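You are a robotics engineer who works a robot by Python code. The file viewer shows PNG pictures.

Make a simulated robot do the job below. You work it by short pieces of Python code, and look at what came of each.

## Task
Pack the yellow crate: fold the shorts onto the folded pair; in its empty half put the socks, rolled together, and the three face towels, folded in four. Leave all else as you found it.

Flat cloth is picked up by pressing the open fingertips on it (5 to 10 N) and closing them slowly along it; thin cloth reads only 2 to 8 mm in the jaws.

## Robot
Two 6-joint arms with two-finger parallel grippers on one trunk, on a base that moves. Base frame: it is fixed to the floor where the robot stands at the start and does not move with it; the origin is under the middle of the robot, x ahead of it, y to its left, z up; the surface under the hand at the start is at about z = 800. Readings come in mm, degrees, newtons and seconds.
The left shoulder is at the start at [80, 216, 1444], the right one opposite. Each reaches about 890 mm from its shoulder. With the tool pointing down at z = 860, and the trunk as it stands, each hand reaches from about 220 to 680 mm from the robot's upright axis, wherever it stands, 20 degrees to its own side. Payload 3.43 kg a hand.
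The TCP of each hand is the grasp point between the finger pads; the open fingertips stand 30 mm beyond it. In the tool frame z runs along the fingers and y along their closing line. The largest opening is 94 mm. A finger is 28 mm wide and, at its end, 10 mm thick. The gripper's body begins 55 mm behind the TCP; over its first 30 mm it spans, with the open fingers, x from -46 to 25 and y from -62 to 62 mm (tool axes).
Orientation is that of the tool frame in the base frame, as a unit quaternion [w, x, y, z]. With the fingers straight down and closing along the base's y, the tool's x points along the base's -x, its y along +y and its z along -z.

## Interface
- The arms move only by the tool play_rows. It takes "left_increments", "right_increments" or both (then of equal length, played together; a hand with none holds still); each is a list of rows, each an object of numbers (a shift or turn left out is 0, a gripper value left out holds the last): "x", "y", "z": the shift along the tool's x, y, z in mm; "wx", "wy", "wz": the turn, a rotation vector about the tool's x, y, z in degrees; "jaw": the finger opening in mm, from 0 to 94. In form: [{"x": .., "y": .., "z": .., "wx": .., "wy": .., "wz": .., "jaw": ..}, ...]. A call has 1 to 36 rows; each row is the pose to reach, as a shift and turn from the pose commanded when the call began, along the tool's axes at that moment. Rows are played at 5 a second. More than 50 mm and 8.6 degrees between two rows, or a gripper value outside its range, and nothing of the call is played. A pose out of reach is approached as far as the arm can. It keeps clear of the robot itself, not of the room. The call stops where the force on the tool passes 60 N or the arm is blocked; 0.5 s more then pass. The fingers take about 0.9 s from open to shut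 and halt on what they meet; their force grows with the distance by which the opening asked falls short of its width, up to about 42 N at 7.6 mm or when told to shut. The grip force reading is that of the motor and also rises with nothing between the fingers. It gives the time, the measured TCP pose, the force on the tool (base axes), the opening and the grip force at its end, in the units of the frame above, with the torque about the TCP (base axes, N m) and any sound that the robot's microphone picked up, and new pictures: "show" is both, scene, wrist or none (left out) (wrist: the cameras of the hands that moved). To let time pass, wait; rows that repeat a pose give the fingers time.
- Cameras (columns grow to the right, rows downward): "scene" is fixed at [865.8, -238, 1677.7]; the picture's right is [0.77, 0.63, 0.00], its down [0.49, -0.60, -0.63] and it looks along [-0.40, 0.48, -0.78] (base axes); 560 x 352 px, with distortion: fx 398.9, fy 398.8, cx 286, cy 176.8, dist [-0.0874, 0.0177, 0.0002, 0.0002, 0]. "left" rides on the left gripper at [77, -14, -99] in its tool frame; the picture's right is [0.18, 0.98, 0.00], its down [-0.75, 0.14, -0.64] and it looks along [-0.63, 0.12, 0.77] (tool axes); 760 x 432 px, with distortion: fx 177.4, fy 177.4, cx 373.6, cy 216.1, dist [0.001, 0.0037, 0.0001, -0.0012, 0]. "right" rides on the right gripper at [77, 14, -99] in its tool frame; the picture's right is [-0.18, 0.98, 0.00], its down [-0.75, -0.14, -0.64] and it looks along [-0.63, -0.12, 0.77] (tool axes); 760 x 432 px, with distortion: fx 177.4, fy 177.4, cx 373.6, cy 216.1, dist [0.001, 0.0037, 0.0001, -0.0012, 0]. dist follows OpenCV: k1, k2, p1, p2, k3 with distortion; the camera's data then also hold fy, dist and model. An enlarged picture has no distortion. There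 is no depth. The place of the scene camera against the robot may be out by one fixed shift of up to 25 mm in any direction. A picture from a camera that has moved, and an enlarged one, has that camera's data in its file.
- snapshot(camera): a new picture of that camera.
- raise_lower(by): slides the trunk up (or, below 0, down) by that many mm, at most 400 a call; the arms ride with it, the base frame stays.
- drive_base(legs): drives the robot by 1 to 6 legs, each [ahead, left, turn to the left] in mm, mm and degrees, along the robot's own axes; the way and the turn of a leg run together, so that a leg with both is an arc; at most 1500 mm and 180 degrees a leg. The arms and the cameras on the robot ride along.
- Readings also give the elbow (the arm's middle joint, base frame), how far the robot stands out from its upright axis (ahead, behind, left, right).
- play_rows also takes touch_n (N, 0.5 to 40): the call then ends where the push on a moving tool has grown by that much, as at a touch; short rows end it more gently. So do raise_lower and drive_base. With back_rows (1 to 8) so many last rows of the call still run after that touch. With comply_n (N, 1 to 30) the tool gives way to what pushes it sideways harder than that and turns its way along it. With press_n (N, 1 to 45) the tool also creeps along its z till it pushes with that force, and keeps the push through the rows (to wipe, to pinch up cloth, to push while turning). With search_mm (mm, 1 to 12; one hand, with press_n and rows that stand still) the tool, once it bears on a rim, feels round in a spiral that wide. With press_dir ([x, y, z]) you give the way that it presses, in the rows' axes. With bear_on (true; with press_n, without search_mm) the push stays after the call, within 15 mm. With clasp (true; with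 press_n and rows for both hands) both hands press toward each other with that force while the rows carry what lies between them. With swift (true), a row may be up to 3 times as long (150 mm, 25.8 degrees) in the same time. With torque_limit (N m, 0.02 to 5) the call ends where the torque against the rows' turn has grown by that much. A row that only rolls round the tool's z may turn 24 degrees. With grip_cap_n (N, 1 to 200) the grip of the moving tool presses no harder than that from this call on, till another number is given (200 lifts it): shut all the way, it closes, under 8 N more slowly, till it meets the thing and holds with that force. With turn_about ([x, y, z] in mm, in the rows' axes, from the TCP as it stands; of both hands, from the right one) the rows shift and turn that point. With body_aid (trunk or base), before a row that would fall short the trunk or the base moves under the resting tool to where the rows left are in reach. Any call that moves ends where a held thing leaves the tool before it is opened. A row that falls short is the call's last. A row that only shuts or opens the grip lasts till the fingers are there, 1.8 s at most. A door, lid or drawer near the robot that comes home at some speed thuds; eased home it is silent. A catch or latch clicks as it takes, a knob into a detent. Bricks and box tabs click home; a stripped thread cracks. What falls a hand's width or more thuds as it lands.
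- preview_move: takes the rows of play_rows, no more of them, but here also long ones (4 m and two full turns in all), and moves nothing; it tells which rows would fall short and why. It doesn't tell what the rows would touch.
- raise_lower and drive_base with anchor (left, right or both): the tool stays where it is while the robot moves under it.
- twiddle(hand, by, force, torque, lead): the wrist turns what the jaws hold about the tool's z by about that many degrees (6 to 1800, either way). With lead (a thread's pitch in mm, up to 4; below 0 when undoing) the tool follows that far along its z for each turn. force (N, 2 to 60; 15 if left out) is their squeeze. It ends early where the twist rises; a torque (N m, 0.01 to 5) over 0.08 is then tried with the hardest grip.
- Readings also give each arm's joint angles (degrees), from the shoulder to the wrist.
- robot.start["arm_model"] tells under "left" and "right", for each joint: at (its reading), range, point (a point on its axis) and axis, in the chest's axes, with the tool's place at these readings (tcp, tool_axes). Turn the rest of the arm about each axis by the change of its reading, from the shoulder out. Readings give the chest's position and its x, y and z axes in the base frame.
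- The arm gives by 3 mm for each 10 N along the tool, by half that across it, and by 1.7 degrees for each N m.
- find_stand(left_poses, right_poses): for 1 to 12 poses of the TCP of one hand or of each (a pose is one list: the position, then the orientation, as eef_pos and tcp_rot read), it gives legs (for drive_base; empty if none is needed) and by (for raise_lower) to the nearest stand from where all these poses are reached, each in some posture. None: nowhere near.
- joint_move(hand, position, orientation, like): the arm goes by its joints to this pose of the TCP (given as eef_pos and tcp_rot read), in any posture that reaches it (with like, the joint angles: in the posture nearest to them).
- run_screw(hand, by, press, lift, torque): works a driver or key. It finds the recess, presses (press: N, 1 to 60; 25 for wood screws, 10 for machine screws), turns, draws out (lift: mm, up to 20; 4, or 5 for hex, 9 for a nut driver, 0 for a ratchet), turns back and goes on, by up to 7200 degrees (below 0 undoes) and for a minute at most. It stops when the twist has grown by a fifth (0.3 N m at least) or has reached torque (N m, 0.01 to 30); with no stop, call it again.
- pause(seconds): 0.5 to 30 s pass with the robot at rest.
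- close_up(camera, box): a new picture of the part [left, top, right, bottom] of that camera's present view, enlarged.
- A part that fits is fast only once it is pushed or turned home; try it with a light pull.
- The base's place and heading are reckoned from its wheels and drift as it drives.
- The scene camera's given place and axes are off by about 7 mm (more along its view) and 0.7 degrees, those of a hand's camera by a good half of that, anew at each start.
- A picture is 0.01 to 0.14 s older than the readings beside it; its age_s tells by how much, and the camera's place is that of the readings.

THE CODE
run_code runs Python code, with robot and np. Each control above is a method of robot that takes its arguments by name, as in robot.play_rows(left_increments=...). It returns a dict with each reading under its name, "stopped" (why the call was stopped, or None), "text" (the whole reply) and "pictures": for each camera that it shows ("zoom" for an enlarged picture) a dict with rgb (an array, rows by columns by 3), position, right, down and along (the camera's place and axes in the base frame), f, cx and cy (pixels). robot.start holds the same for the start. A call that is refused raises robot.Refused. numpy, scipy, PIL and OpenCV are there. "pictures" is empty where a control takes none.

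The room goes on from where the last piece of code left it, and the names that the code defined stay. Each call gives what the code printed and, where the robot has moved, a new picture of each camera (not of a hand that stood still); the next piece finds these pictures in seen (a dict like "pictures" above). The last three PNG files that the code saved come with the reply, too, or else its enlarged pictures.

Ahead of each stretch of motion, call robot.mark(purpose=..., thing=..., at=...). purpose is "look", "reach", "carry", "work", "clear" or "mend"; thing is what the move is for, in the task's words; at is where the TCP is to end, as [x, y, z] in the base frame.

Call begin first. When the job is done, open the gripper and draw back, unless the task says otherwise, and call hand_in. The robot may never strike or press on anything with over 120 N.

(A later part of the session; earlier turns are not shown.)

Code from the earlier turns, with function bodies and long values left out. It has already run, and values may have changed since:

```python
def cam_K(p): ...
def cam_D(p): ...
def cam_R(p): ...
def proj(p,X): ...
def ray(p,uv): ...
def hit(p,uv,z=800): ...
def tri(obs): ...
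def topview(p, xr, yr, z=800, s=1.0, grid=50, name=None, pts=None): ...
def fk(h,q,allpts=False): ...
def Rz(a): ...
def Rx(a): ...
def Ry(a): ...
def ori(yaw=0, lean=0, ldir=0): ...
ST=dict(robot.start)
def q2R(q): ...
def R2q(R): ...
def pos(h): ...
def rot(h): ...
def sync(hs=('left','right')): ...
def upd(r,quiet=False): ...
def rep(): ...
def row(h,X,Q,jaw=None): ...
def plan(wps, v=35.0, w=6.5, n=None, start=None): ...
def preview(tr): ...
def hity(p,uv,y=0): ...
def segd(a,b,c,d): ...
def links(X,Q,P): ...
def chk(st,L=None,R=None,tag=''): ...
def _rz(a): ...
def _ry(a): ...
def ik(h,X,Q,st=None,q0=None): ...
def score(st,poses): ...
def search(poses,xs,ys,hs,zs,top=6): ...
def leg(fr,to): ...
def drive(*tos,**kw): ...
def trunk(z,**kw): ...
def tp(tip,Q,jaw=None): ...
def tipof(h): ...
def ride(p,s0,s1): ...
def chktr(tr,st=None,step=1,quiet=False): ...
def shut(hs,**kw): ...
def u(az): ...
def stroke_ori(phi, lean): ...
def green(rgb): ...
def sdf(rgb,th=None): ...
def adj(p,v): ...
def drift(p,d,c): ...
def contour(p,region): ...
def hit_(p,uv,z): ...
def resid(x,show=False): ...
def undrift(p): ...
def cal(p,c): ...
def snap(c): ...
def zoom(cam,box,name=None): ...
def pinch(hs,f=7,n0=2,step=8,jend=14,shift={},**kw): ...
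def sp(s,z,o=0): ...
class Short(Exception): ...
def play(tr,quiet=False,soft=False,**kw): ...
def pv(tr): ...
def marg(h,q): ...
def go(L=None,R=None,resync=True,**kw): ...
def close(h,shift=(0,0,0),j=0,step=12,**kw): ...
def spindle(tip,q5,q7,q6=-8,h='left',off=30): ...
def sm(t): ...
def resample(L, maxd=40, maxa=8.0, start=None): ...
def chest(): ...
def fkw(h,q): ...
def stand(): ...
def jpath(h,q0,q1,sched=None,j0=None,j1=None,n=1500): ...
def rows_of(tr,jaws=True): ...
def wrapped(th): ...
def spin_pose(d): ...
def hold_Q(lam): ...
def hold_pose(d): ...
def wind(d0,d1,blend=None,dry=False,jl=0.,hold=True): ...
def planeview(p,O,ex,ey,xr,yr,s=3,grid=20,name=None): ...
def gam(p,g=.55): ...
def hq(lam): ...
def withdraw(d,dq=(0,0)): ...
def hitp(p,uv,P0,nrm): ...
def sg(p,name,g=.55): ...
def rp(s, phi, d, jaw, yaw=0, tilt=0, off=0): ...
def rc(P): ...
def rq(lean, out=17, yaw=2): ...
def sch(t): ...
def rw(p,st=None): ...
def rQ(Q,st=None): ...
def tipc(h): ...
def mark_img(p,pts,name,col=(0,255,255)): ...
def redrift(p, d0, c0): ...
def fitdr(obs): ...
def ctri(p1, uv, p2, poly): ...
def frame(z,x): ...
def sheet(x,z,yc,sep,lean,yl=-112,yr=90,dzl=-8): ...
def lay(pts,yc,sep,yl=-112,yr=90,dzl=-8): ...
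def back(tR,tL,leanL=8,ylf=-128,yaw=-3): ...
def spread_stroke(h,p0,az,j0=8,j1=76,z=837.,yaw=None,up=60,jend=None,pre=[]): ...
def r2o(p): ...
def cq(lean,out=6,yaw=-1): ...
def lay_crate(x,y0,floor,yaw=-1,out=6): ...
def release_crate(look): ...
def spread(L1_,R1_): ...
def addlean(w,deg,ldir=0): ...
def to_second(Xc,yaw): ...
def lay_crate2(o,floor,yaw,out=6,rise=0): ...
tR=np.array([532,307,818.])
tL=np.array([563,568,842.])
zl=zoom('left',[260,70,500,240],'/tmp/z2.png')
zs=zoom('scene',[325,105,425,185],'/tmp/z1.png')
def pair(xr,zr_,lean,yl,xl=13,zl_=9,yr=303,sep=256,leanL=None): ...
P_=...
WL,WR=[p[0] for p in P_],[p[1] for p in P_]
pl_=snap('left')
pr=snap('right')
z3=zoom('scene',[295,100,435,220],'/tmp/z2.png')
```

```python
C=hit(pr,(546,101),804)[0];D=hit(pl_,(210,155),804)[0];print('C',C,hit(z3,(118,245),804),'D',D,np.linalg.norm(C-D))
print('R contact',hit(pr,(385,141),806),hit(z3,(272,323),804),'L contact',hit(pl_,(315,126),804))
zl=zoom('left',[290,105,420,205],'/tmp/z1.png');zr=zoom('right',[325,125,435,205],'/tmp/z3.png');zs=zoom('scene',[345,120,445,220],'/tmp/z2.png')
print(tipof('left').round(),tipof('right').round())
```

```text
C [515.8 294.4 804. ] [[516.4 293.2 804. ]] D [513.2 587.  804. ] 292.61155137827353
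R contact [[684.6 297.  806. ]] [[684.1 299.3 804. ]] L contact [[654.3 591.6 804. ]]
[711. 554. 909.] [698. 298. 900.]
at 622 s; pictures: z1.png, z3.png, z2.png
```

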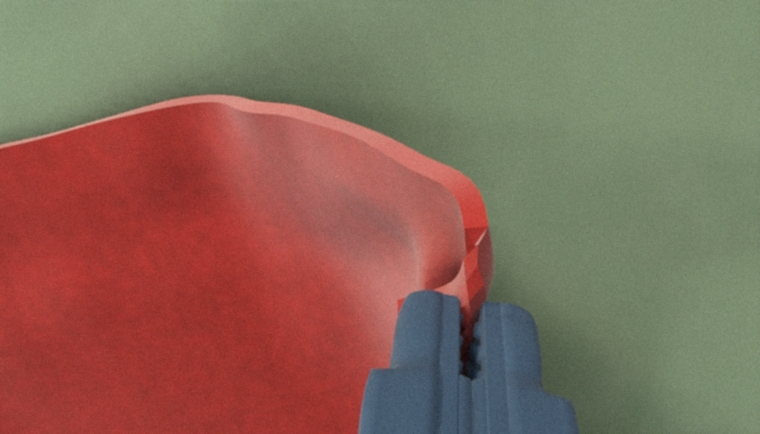

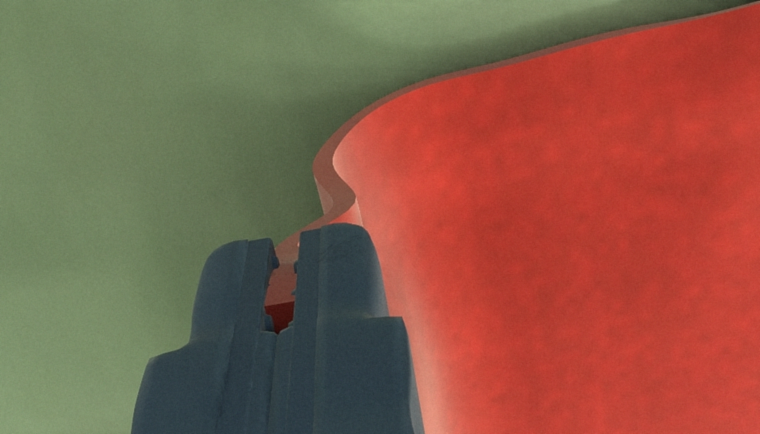

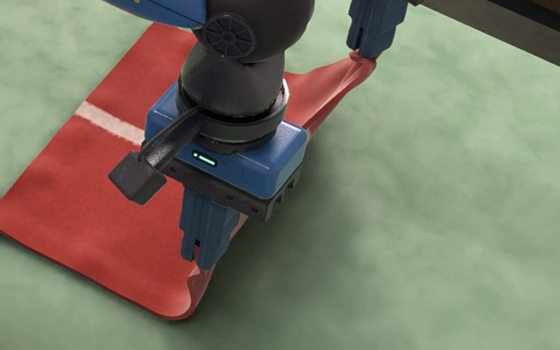

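```python
WR=[tp([x,y,z],ori(90,l,0),0) for x,y,z,l in((665,302,930,10),(610,306,925,22),(561,308,880,37),(538,308,819,48))]
WL=[tp([x,y,z],ori(yl,l,0),0) for x,y,z,l,yl in((668,558,935,10,-114),(604,562,929,10,-118),(555,564,886,8,-122),(534,564,833,4,-125))]
robot.mark(purpose='work',thing='face towel (red)',at=WR[-1][0].round().tolist())
go(L=WL,R=WR,v=20,w=5)
zl=zoom('left',[260,70,500,240],'/tmp/z2.png');zr=zoom('right',[290,130,430,240],'/tmp/z3.png');z3=zoom('scene',[295,110,415,210],'/tmp/z1.png')
```

```text
N 15 margin(deg,joint,row) {'left': (24.0, 5, 6), 'right': (30.0, 5, 2)} clear (255, 0) elbow z 1126 max dq 9 q end {'left': [-11, 3, 0, 82, -1, -82, -111], 'right': [-23, -12, 0, 80, -35, -27, -44]}
t 625.5 stop: None | stand (68.2, 443.5, -3.129931990832213, 1489.8)
  left [532.3, 564.1, 863.6] z [0.07, 0.0, -1.0] y [0.82, -0.57, 0.05] F [-1.8, -0.9, 2.5] jaw 2.7 42.6 q [-11.0, 3.1, 0.0, 82.4, -0.9, -81.9, -110.8]
  right [515.6, 308.7, 838.6] z [0.75, -0.0, -0.67] y [-0.67, 0.0, -0.75] F [0.0, -1.8, 0.8] jaw 2.7 41.8 q [-23.8, -12.0, 0.0, 80.2, -36.6, -26.6, -42.3]
at 626 s; pictures: scene, right, left, z2.png, z3.png, z1.png
```

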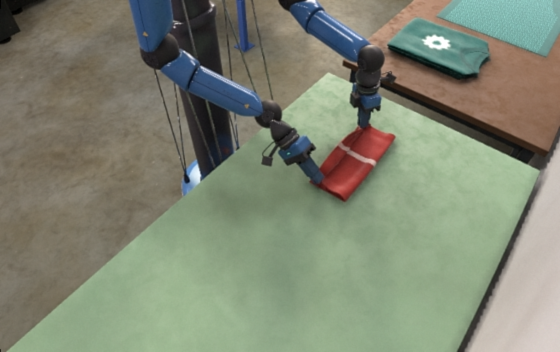

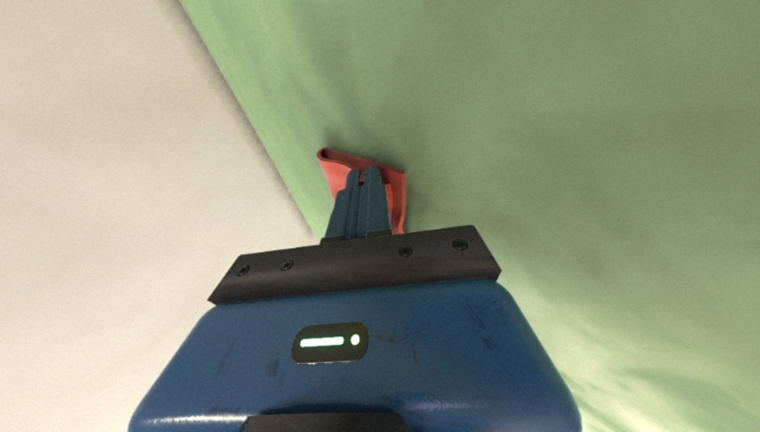

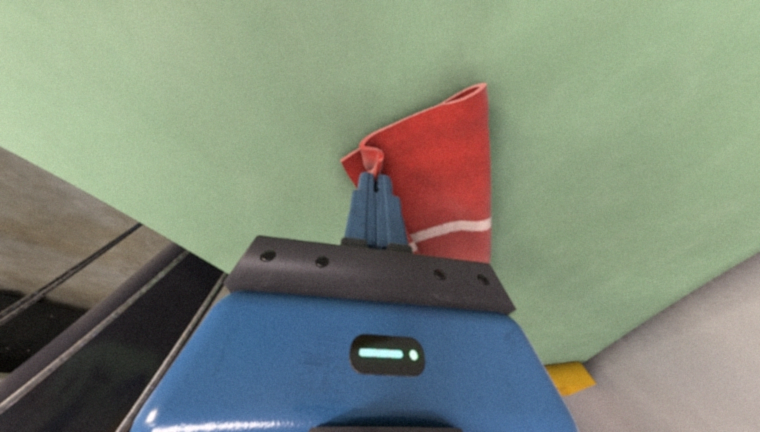

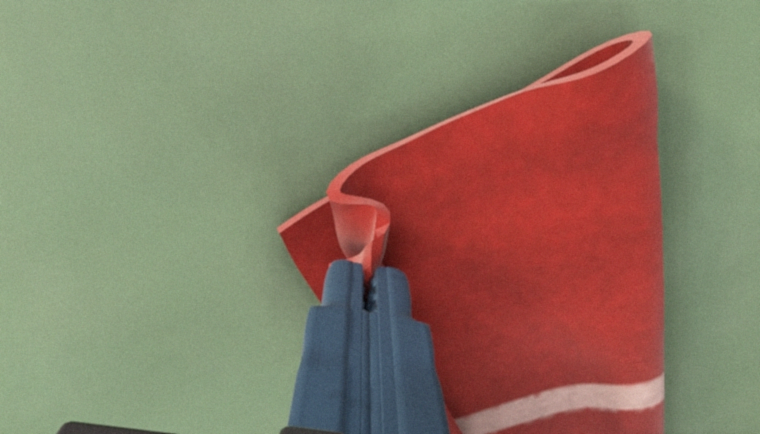

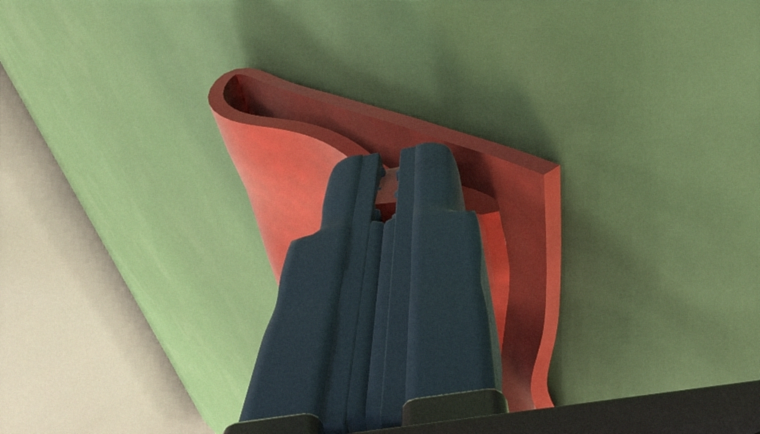

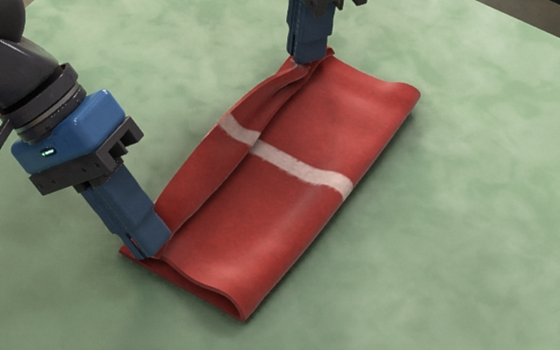

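```python
print('D',hit(zl,(278,231),804),'C',hit(zr,(559,165),804),tri([(zr,(557,170)),(z3,(120,251))]))
print('fold L',tri([(zl,(652,36)),(z3,(421,93))]),'fold R',tri([(zr,(212,98)),(z3,(246,312))]))
print('S bend L',hit(zl,(330,190),812),'S bend R',hit(zr,(498,205),812))
t1=topview(z3,(460,740),(240,640),z=812,s=1.8,name='/tmp/z1.png',grid=50)
zs=zoom('scene',[300,155,360,205],'/tmp/z2.png');zs2=zoom('scene',[335,110,400,160],'/tmp/z3.png')
```

```text
D [[513.6 587.5 804. ]] C [[506.9 298.8 804. ]] (array([510. , 301.7, 801.2]), [0.1, 0.1])
fold L (array([636. , 595.1, 818.7]), [0.3, 0.3]) fold R (array([629.2, 299.9, 815.4]), [1.5, 1.5])
S bend L [[538.3 594.4 812. ]] S bend R [[516.2 305.9 812. ]]
at 626 s; pictures: z1.png, z2.png, z3.png
```

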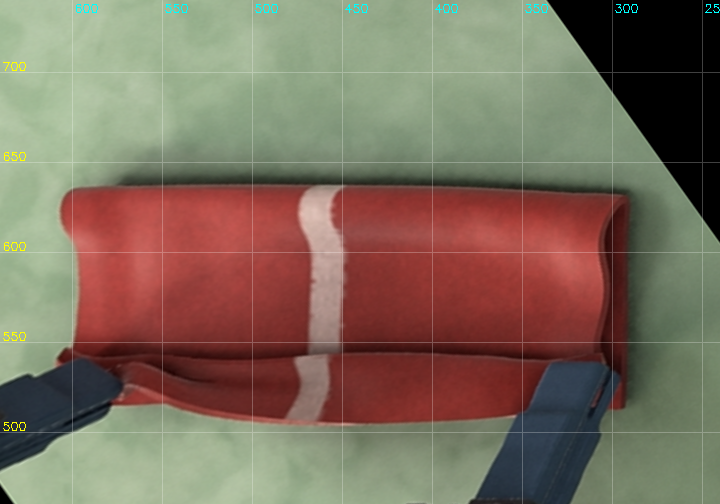

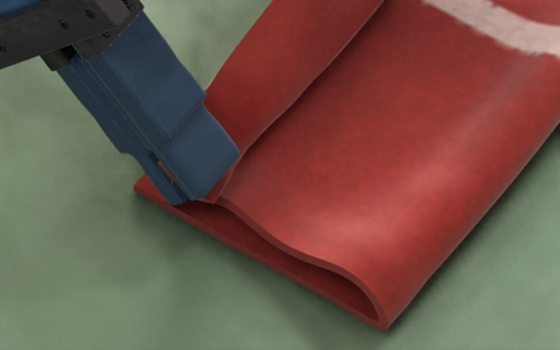

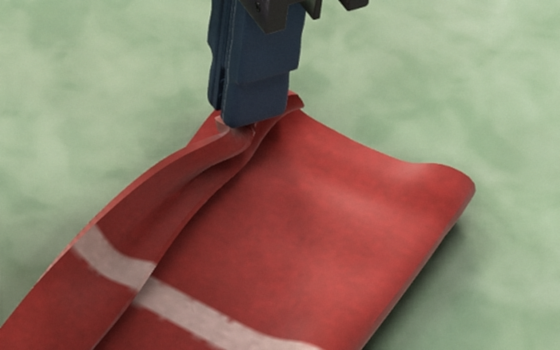

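```python
up=[(562,862,36,-122),(610,912,20,-117),(655,932,10,-113),(680,918,5,-112)]
dn=[(648,925,8,-114),(610,890,14,-118),(572,853,28,-122),(545,829,42,-124),(532,819,47,-125)]
def pr2(x,z,l,yl,yr,yL,dx=-5,dz=0): return tp([x+dx,yL,z+dz],ori(yl,min(l,8),0),0),tp([x,yr,z],ori(90,l,0),0)
U=[pr2(*p,310,564,dx=2,dz=2) for p in up]
robot.mark(purpose='mend',thing='face towel (red)',at=U[-1][1][0].round().tolist())
go(L=[p[0] for p in U],R=[p[1] for p in U],v=22,w=5.5)
pl_=snap('left');pr=snap('right');z3=zoom('scene',[295,100,435,220],'/tmp/z2.png')
```

```text
N 12 margin(deg,joint,row) {'left': (24.4, 5, 8), 'right': (28.5, 5, 9)} clear (254, 7) elbow z 1126 max dq 10 q end {'left': [-7, 26, 0, 66, -1, -87, -102], 'right': [-12, 30, 0, 59, -1, -84, -81]}
t 628.7 stop: None | stand (68.4, 443.4, -3.129931990832213, 1489.7)
  left [679.0, 564.3, 950.0] z [0.09, -0.0, -1.0] y [0.92, -0.38, 0.09] F [-2.3, 0.2, 0.6] jaw 2.7 42.0 q [-7.0, 25.4, 0.0, 67.0, -0.7, -87.0, -102.1]
  right [677.2, 309.6, 947.8] z [0.09, 0.0, -1.0] y [-1.0, -0.0, -0.09] F [-1.6, 0.3, -0.9] jaw 2.7 42.5 q [-12.4, 29.9, 0.0, 59.2, -0.6, -84.2, -80.8]
at 629 s; pictures: scene, right, left, z2.png
```

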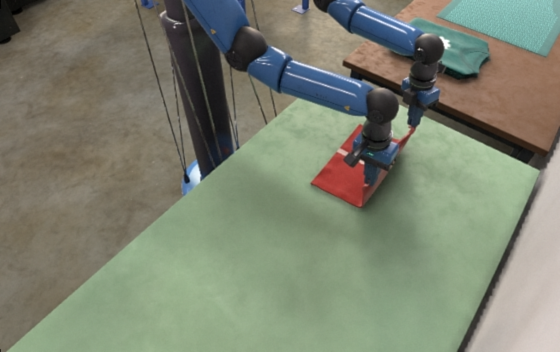

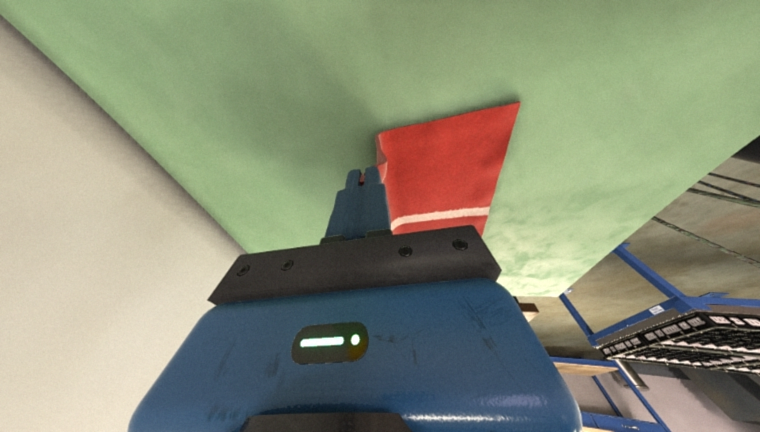

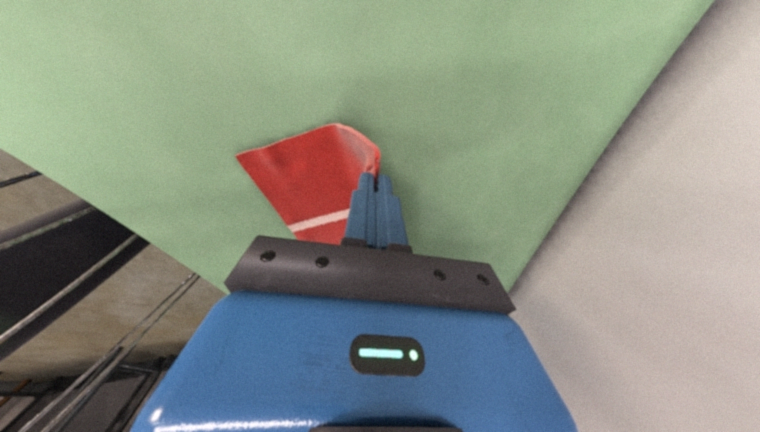

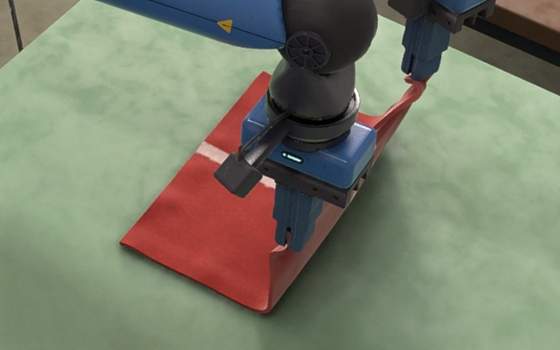

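```python
C=hit(pr,(520,101),804)[0];D=hit(pl_,(236,156),804)[0];print('C',C,hit(z3,(120,242),804),'D',D,np.linalg.norm(C-D))
print('R contact',hit(pr,(382,131),806),hit(z3,(264,313),804),'L contact',hit(pl_,(335,124),804))
zl=zoom('left',[300,105,430,205],'/tmp/z1.png');zr=zoom('right',[325,115,435,205],'/tmp/z3.png');zs=zoom('scene',[335,160,400,215],'/tmp/z2.png')
```

```text
C [515.8 296.2 804. ] [[515.9 297.4 804. ]] D [511.2 588.3 804. ] 292.13621822704556
R contact [[670.8 301.7 806. ]] [[672.5 304.9 804. ]] L contact [[650.2 596.9 804. ]]
at 630 s; pictures: z1.png, z3.png, z2.png
```

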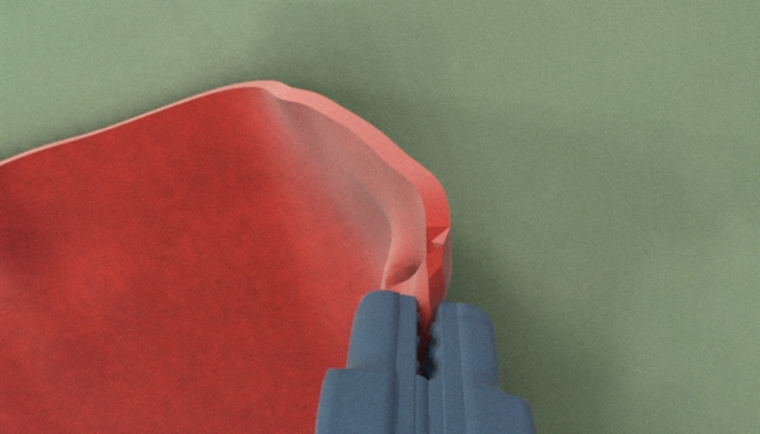

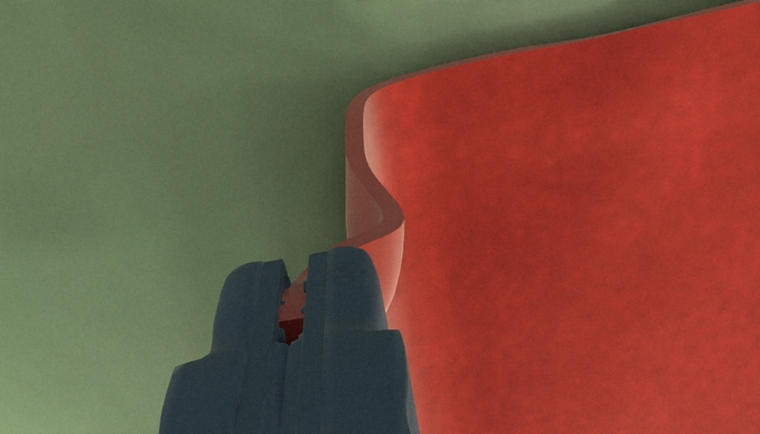

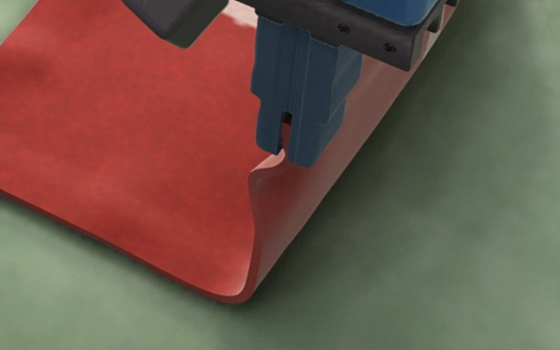

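```python
dn=[(652,920,8,-114,-8,0),(615,885,14,-118,-10,0),(578,848,28,-122,-10,2),(550,826,42,-124,-6,6),(534,819,47,-125,-3,9)]
U=[pr2(x,z,l,yl,314,566,dx=dx,dz=dz) for x,z,l,yl,dx,dz in dn]
robot.mark(purpose='work',thing='face towel (red)',at=U[-1][1][0].round().tolist())
go(L=[p[0] for p in U],R=[p[1] for p in U],v=18,w=4.5)
zl=zoom('left',[260,60,510,240],'/tmp/z2.png');zr=zoom('right',[290,130,430,240],'/tmp/z3.png');z3=zoom('scene',[295,110,415,210],'/tmp/z1.png')
```

```text
N 15 margin(deg,joint,row) {'left': (26.4, 5, 2), 'right': (29.1, 5, 2)} clear (252, 2) elbow z 1126 max dq 8 q end {'left': [-11, 0, 0, 85, -2, -77, -110], 'right': [-25, -12, 0, 81, -35, -29, -44]}
t 633.1 stop: None | stand (68.4, 443.5, -3.129931990832213, 1489.7)
  left [526.9, 565.7, 859.1] z [0.13, 0.0, -0.99] y [0.81, -0.57, 0.1] F [-0.6, 0.3, 1.0] jaw 2.7 41.7 q [-11.6, 0.4, 0.0, 84.6, -2.1, -77.8, -109.9]
  right [512.1, 314.6, 839.5] z [0.73, 0.0, -0.69] y [-0.69, 0.0, -0.73] F [-0.8, -2.7, -0.4] jaw 2.7 42.0 q [-25.0, -12.1, 0.0, 81.3, -34.0, -29.1, -44.0]
at 633 s; pictures: scene, right, left, z2.png, z3.png, z1.png
```

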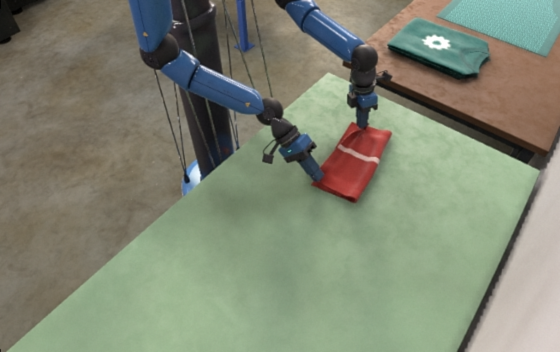

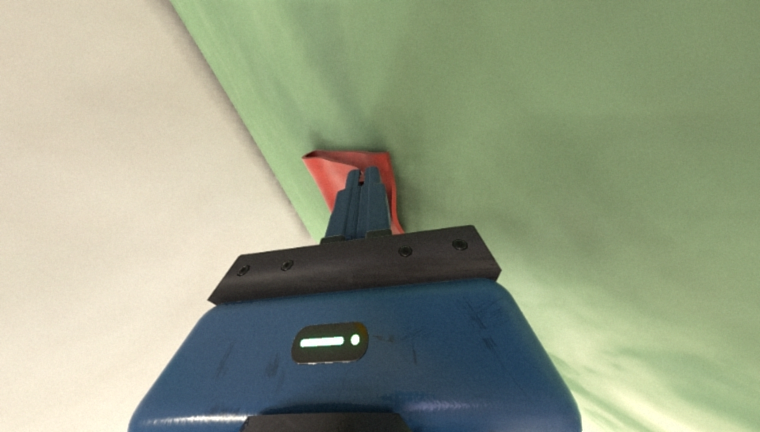

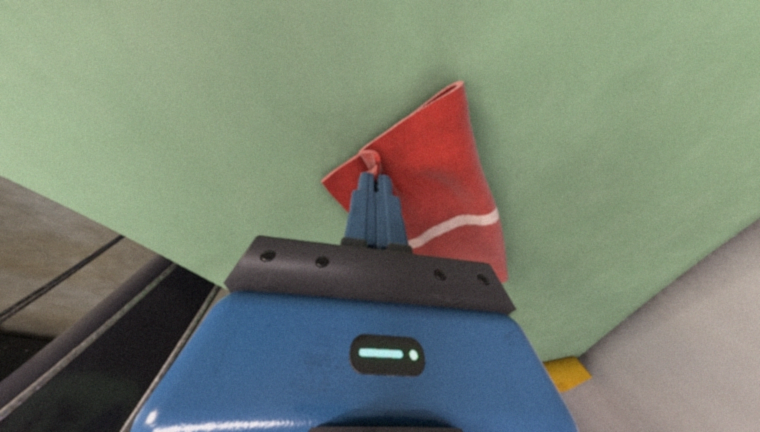

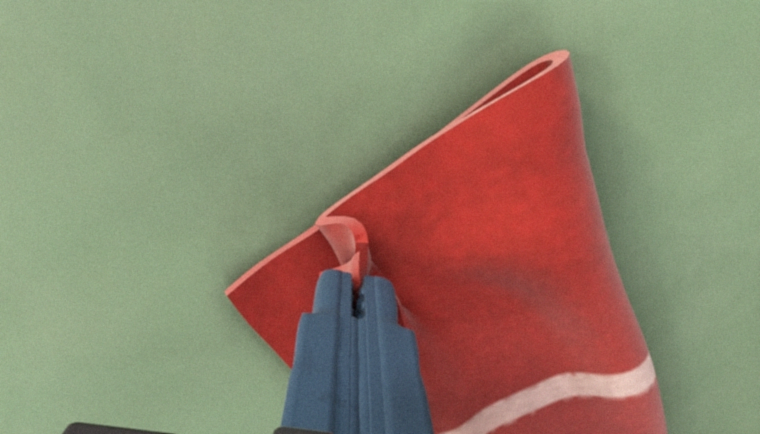

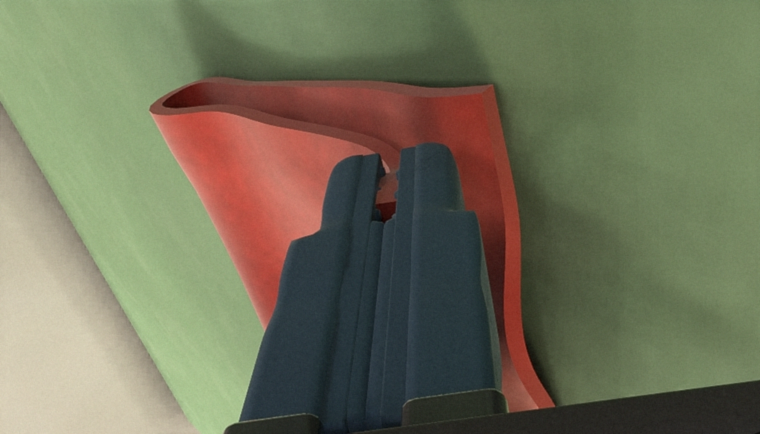

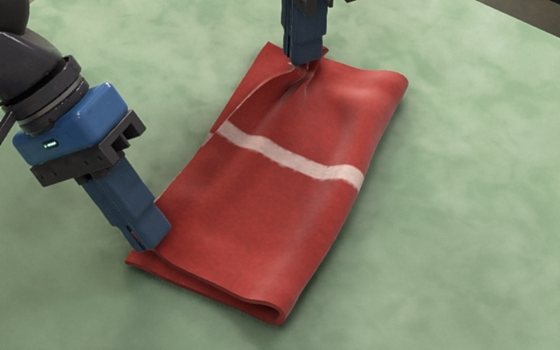

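```python
D=hit(zl,(226,292),804)[0];C=tri([(zr,(493,87)),(z3,(126,263))])[0];print('D',D,hit(z3,(268,42),804),'C',C)
print('fold L',tri([(zl,(568,54)),(z3,(408,82))]),'fold R',tri([(zr,(152,108)),(z3,(286,316))]))
print('kink',tri([(zl,(365,238)),(z3,(328,49))]),tipof('left').round(),tipof('right').round())
t1=topview(z3,(440,720),(240,640),z=810,s=1.8,name='/tmp/z1.png',grid=50)
```

```text
D [487.1 581.9 804. ] [[486.4 589.  804. ]] C [520.9 294.  801.3]
fold L (array([619.8, 604.1, 816. ]), [0.1, 0.1]) fold R (array([657.7, 311.5, 820.2]), [1.7, 1.7])
kink (array([545.8, 586.5, 829.6]), [0.2, 0.2]) [531. 566. 829.] [534. 315. 819.]
at 633 s; pictures: z1.png
```

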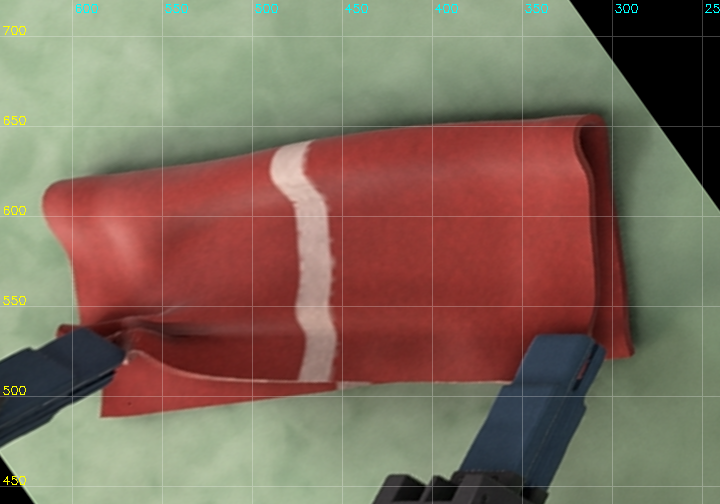

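```python
robot.mark(purpose='work',thing='face towel (red)',at=[502,567,860])
go(L=[tp([504,567,830],ori(-122,4,0),0)],R=[tp([536,311,819],ori(94,47,4),0)],v=12,quiet=True)
sync(['left']);XL,QL=pos('left'),rot('left')
tr={'left':[(XL-QL[:,1]*s+[0,0,dz],QL,j) for s,dz,j in((0,0,30),(3,0,56),(10,2,70),(16,6,70),(18,14,70))]}
play(tr,soft=True)
zl=zoom('left',[250,50,520,240],'/tmp/z2.png');z3=zoom('scene',[295,110,415,210],'/tmp/z1.png')
```

```text
t 636.1 stop: None | stand (68.3, 443.4, -3.129931990832213, 1489.7)
  left [485.5, 576.9, 872.0] z [0.07, -0.0, -1.0] y [0.85, -0.53, 0.06] F [-3.2, -0.5, -0.9] jaw 69.7 0.1 q [-10.8, -5.1, 0.0, 93.0, -0.9, -83.8, -107.8]
  right [514.6, 308.8, 839.1] z [0.73, 0.05, -0.68] y [-0.68, -0.05, -0.74] F [-0.7, -2.1, -0.5] jaw 2.7 42.4 q [-21.3, -12.5, 0.0, 81.3, -25.9, -24.6, -56.5]
at 636 s; pictures: scene, right, left, z2.png, z1.png
```

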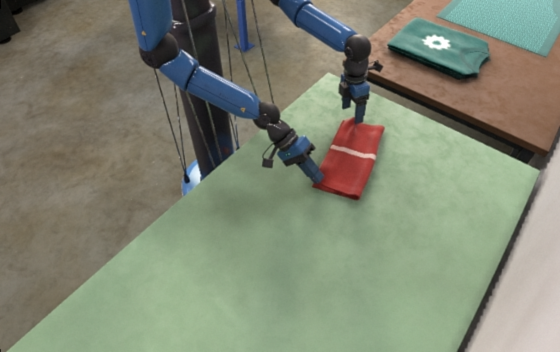

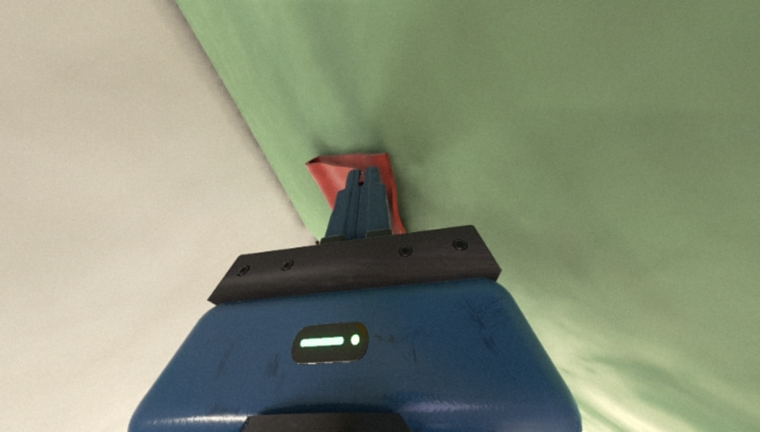

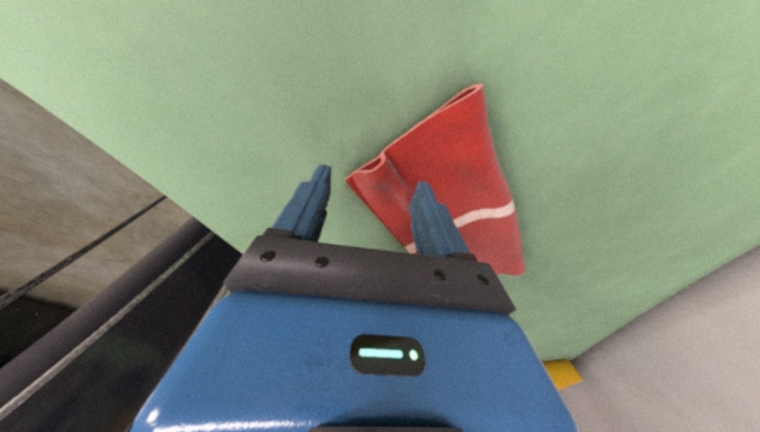

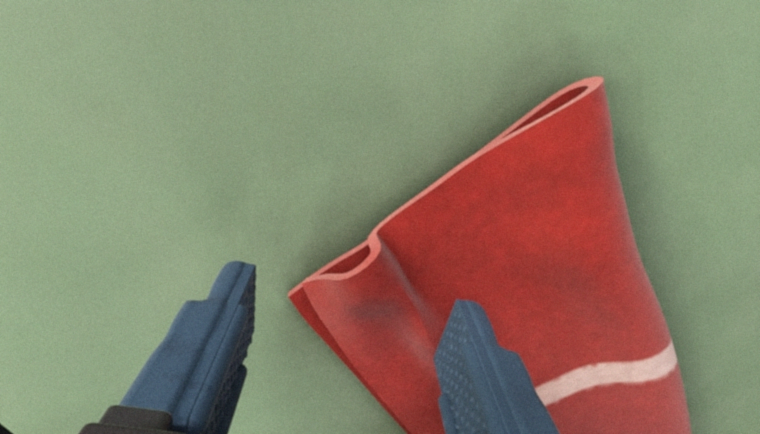

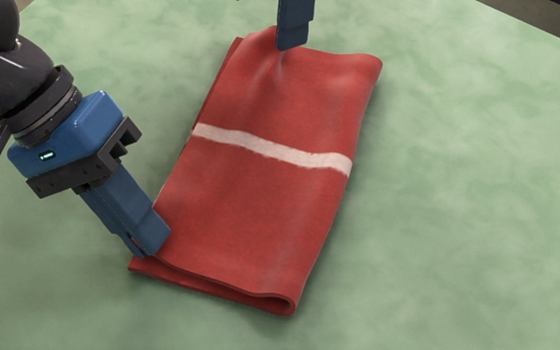

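```python
print(hit(zl,(289,294),804),hit(z3,(127,269),803),tri([(zl,(602,80)),(z3,(382,60))]))
robot.mark(purpose='reach',thing='face towel (red)',at=[565,450,900])
def to_second(Xc,yaw,LC):
    sync();XL,QL,XR,QR=pos('left'),rot('left'),pos('right'),rot('right')
    oR=[(XR-QR[:,1]*s+np.array([dx,0,dz]),QR,j) for s,dx,dz,j in((0,0,0,12),(2,0,0,20),(6,0,0,22),(9,-2,1,22),(10,-10,3,22))]
    WR=[(oR[-1][0]+[-30,0,22],QR,26),((XR+Xc)/2+[-30,-25,40],ori(48+yaw,26,0),40),(Xc,ori(yaw),46)]
    tR=oR+plan({'right':WR},start={'right':oR[-1]})['right']
    tL=plan({'left':[(XL+[15,20,80],QL,60),LC]},n=len(tR)-3)['left'];tL+=[tL[-1]]*(len(tR)-len(tL))
    tr={'left':tL[:len(tR)],'right':tR};m=chktr(tr);t=pv(tr);print(t)
    if 'every' in t and m[1]>125 and m[0]>1: play(tr,soft=True)
to_second(np.array([565,450,900.]),10,(rw([490,230,1100]),rQ(ori(-45,26,-20)),44))
pr=snap('right');t1=topview(pr,(430,710),(250,650),z=809,s=1.8,name='/tmp/z2.png',grid=50)
t1=topview(zoom('scene',[280,100,430,230]),(430,710),(250,650),z=809,s=1.8,name='/tmp/z1.png',grid=50)
```

```text
[[459.6 577.  804. ]] [[525.7 288.  803. ]] (array([588.8, 612.1, 819.7]), [0.5, 0.5])
N 23 margin(deg,joint,row) {'left': (7.2, 5, 12), 'right': (29.0, 0, 20)} clear (213, 22) elbow z 1126 max dq 7 q end {'left': [8, 2, 0, 124, 12, -102, -48], 'right': [-31, 22, 0, 63, 0, -85, 18]}
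every row is in reach
t 641.2 stop: None | stand (68.3, 443.5, -3.129931990832213, 1489.7)
  left [570.2, 645.5, 1100.4] z [0.4, -0.17, -0.9] y [0.7, 0.68, 0.19] F [-3.9, 1.1, 1.3] jaw 45.9 0.1 q [7.7, 1.9, 0.0, 123.9, 11.9, -102.1, -47.8]
  right [565.1, 450.3, 900.3] z [-0.0, -0.0, -1.0] y [-0.17, 0.99, 0.0] F [-1.3, 0.0, -1.5] jaw 45.2 0.2 q [-30.9, 22.4, 0.0, 62.8, 0.1, -85.4, 18.0]
at 641 s; pictures: scene, right, left, z2.png, z1.png
```

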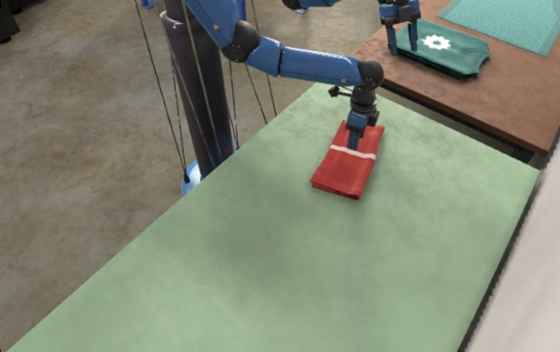

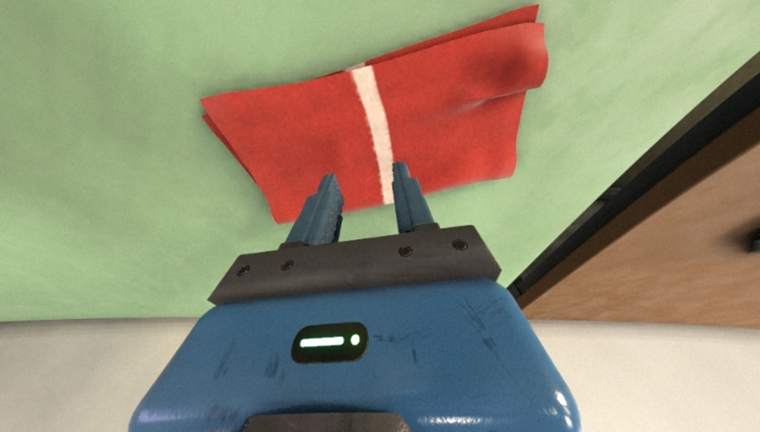

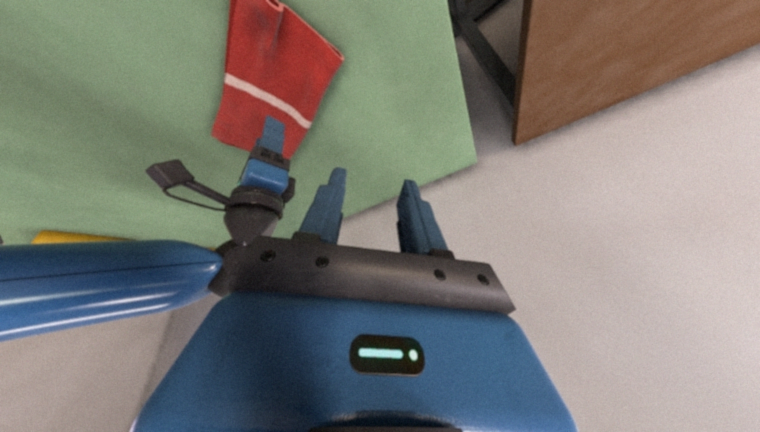

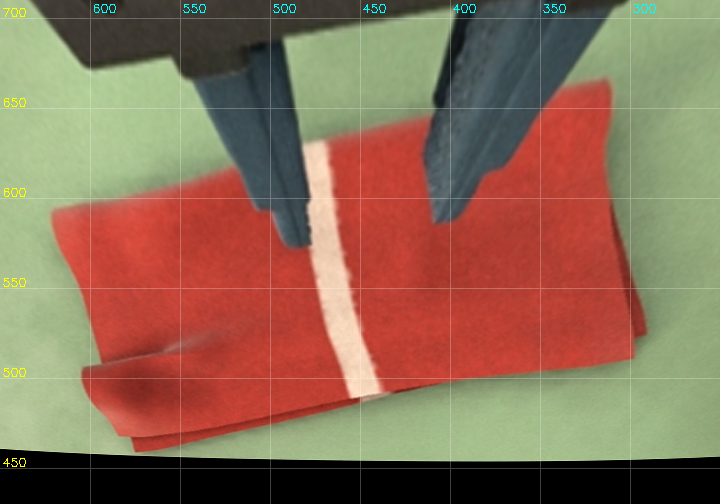

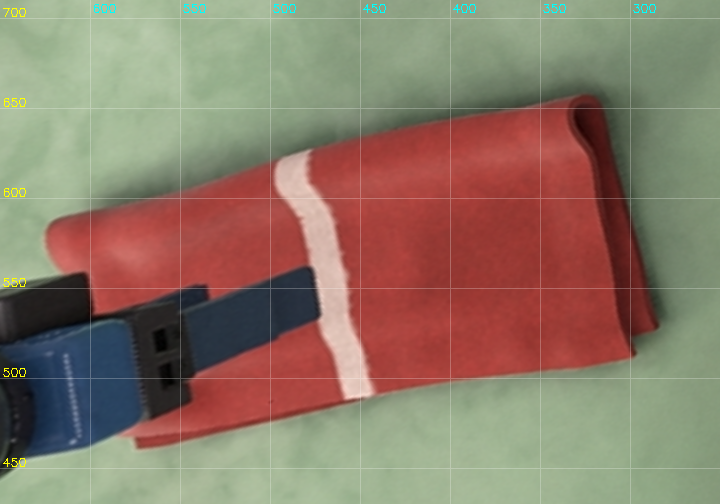

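```python
Xc=np.array([556,451,842.]);Qc=ori(12)
robot.mark(purpose='work',thing='face towel (red)',at=Xc.tolist())
go(R=[(Xc,Qc,46)],v=25,quiet=True)
pinch(['right'],f=8,n0=3)
RC=(rw([672,-70,1095]),rQ(ori(0,6,0)),0)
robot.mark(purpose='carry',thing='face towel (red)',at=[715,-670,1095])
go(R=[(Xc+[0,0,70],Qc,0),(Xc+[35,-20,175],ori(7,2,0),0),RC],v=26)
print(ST['right_grip_width'])
zs=zoom('scene',[370,60,500,180],'/tmp/z1.png');zr=zoom('right',[270,40,480,230],'/tmp/z2.png')
```

```text
t 645.8 stop: None | stand (67.2, 443.5, -3.129931990832213, 1489.7)
  left [569.3, 645.5, 1100.7] z [0.4, -0.17, -0.9] y [0.71, 0.68, 0.19] F [-1.4, -0.5, -0.2] jaw 45.9 0.1 q [7.7, 1.9, 0.0, 123.9, 11.9, -102.1, -47.8]
  right [557.2, 451.5, 836.8] z [0.01, 0.0, -1.0] y [-0.21, 0.98, 0.0] F [-0.3, 0.8, 7.2] jaw 8.5 38.8 q [-31.6, 25.2, 0.0, 46.3, -0.2, -70.9, 16.4]
N 16 margin(deg,joint,row) {'right': (8.4, 5, 10)} clear (208, 3) elbow z 1129 max dq 7 q end {'right': [-14, 43, 0, 63, -2, -100, 14]}
t 649.6 stop: None | stand (68.4, 443.7, -3.129931990832213, 1489.7)
  left [570.2, 645.7, 1100.3] z [0.4, -0.17, -0.9] y [0.7, 0.68, 0.19] F [-2.5, 0.2, 2.5] jaw 45.9 0.1 q [7.7, 1.9, 0.0, 123.9, 11.9, -102.1, -47.8]
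  right [735.3, 336.8, 1090.2] z [0.1, -0.01, -0.99] y [0.06, 1.0, -0.0] F [-0.7, 0.3, -0.9] jaw 7.8 36.5 q [-14.3, 42.8, 0.0, 62.1, -1.5, -99.3, 14.0]
7.8
at 650 s; pictures: scene, right, z1.png, z2.png
```

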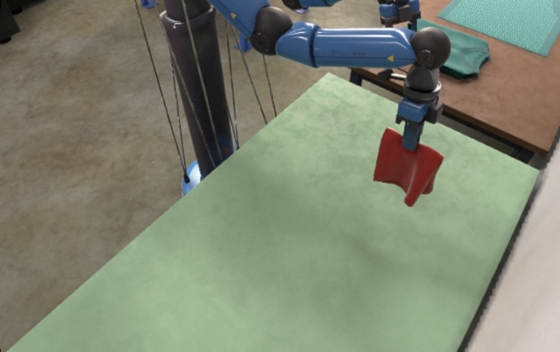

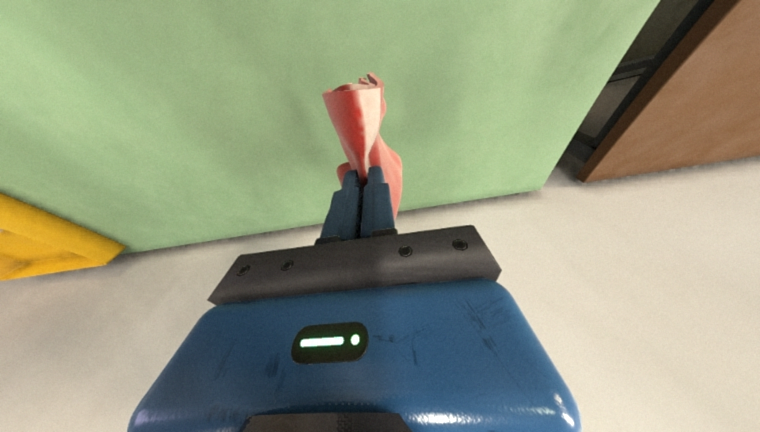

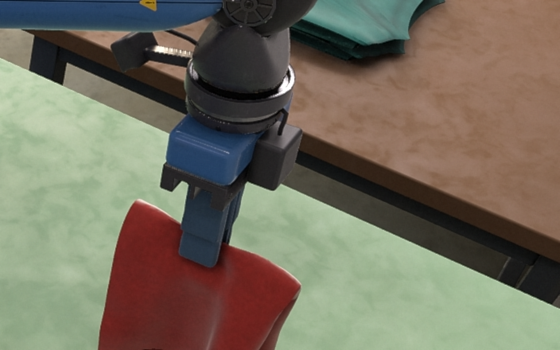

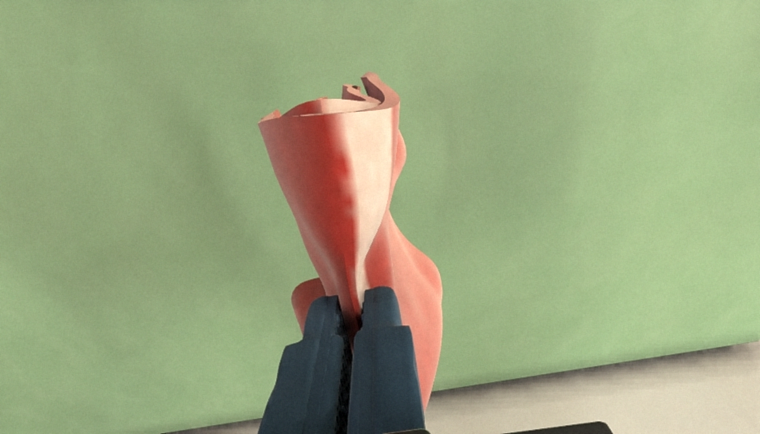

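```python
r=drive(r2o((72,-570,2)))
pl_=snap('left');pr=snap('right');zr=zoom('right',[220,20,480,230],'/tmp/z2.png')
```

```text
t 656.9 stop: None | stand (40.2, -596.0, -1.8051224310949474, 1489.7)
  left [537.1, -382.9, 1099.9] z [0.41, -0.16, -0.9] y [0.69, 0.7, 0.19] F [-2.2, 0.9, 1.1] jaw 45.9 0.1 q [7.7, 1.9, 0.0, 123.9, 11.9, -102.1, -47.8]
  right [708.9, -687.4, 1090.0] z [0.1, -0.01, -1.0] y [0.03, 1.0, -0.0] F [-1.2, -0.4, -0.9] jaw 7.8 35.2 q [-14.4, 42.7, 0.0, 62.1, -1.6, -99.4, 14.0]
at 657 s; pictures: scene, right, left, z2.png
```

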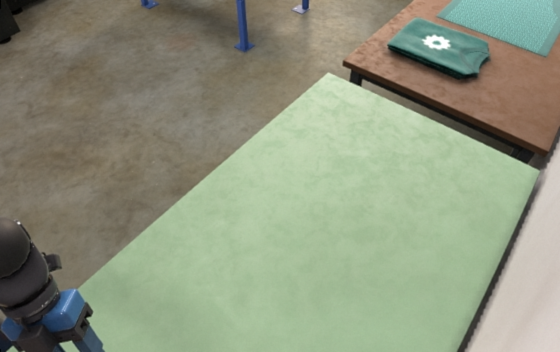

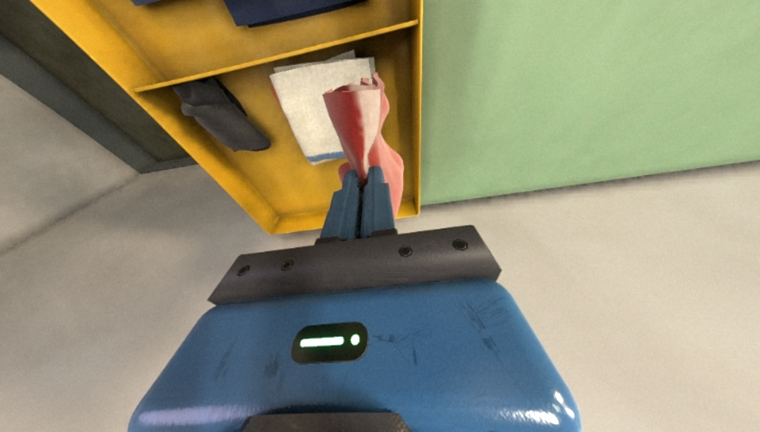

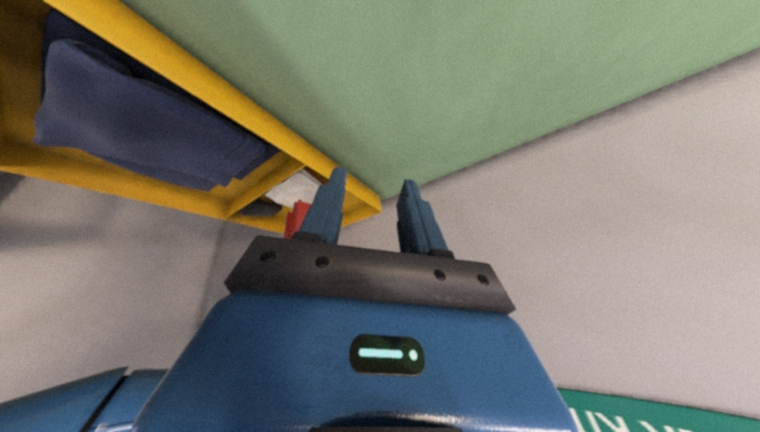

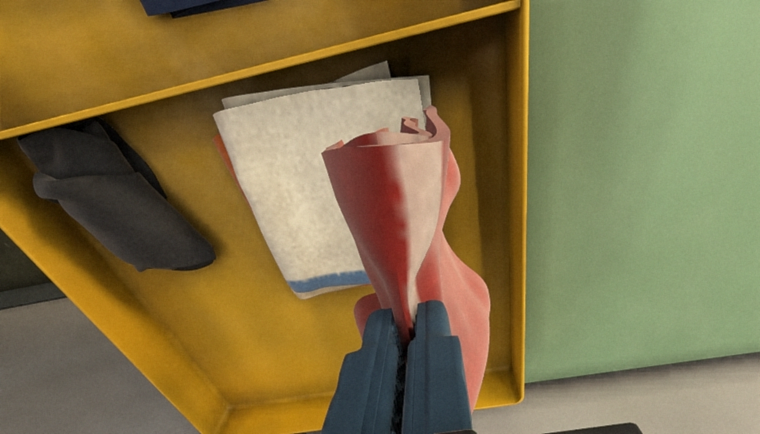

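```python
dl,dr=hit(pr,(416,22),872)[0],hit(pr,(135,90),872)[0];cy=np.degrees(np.arctan2(dl[1]-dr[1],dl[0]-dr[0]))-90;print('div L',dl,'div R',dr,cy,'far L',hit(pr,(419,214),877))
wc=[hit(zr,uv,844)[0] for uv in((417,79),(214,114),(297,292))];print('white',wc)
d=Rz(cy)@np.array([0,-1,0.]);fx=Rz(cy)@np.array([1,0,0.])
o=dl+fx*90;o[2]=0
path=[(-45,1012,16),(-40,988,20),(20,972,26),(80,935,34),(138,896,41),(198,869,47)]
WR=[tp(o+d*s+[0,0,z],cq(l,7,cy),0) for s,z,l in path];print([ (w[0]+30*w[1][:,2]).round().tolist() for w in WR])
for z in (1350,):
    for w in [(pos('right')-[0,0,55],rot('right'))]+WR: chk(stand()[:3]+(z,),L=(pos('left')-[0,0,1490-z],rot('left')),R=w)
```

```text
div L [ 629.4 -609.   872. ] div R [  613.3 -1003.4   872. ] -2.3376018420325835 far L [[ 954.4 -617.4  877. ]]
white [array([ 650.7, -673.1,  844. ]), array([ 637.5, -821.7,  844. ]), array([ 780.6, -828. ,  844. ])]
[[721.0, -568.0, 1012.0], [721.0, -573.0, 988.0], [719.0, -633.0, 972.0], [716.0, -693.0, 935.0], [714.0, -751.0, 896.0], [711.0, -811.0, 869.0]]
 l: [8, 2, 124, 12, -102, -48] e0 m13(j5) elb[175, -378, 989] | r: [-14, 47, 70, -2, -111, 14] e0 m4(j5) elb[396, -751, 1129] | clear 376
 l: [8, 2, 124, 12, -102, -48] e0 m13(j5) elb[175, -378, 989] | r: [-19, 49, 64, 13, -101, 25] e0 m14(j5) elb[398, -723, 1143] | clear 306
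 l: [8, 2, 124, 12, -102, -48] e0 m13(j5) elb[175, -378, 989] | r: [-18, 47, 64, 17, -97, 23] e0 m18(j5) elb[391, -736, 1128] | clear 307
 l: [8, 2, 124, 12, -102, -48] e0 m13(j5) elb[175, -378, 989] | r: [-10, 42, 69, 24, -98, 18] e0 m17(j5) elb[379, -777, 1104] | clear 357
 l: [8, 2, 124, 12, -102, -48] e0 m13(j5) elb[175, -378, 989] | r: [-1, 38, 66, 34, -94, 9] e0 m21(j5) elb[365, -817, 1087] | clear 415
 l: [8, 2, 124, 12, -102, -48] e0 m13(j5) elb[175, -378, 989] | r: [7, 38, 56, 41, -90, -2] e0 m25(j5) elb[363, -853, 1088] | clear 431
 l: [8, 2, 124, 12, -102, -48] e0 m13(j5) elb[175, -378, 989] | r: [15, 44, 37, 47, -87, -16] e0 m25(j3) elb[381, -893, 1116] | clear 431
at 657 s; pictures: none, as the robot has not moved
```

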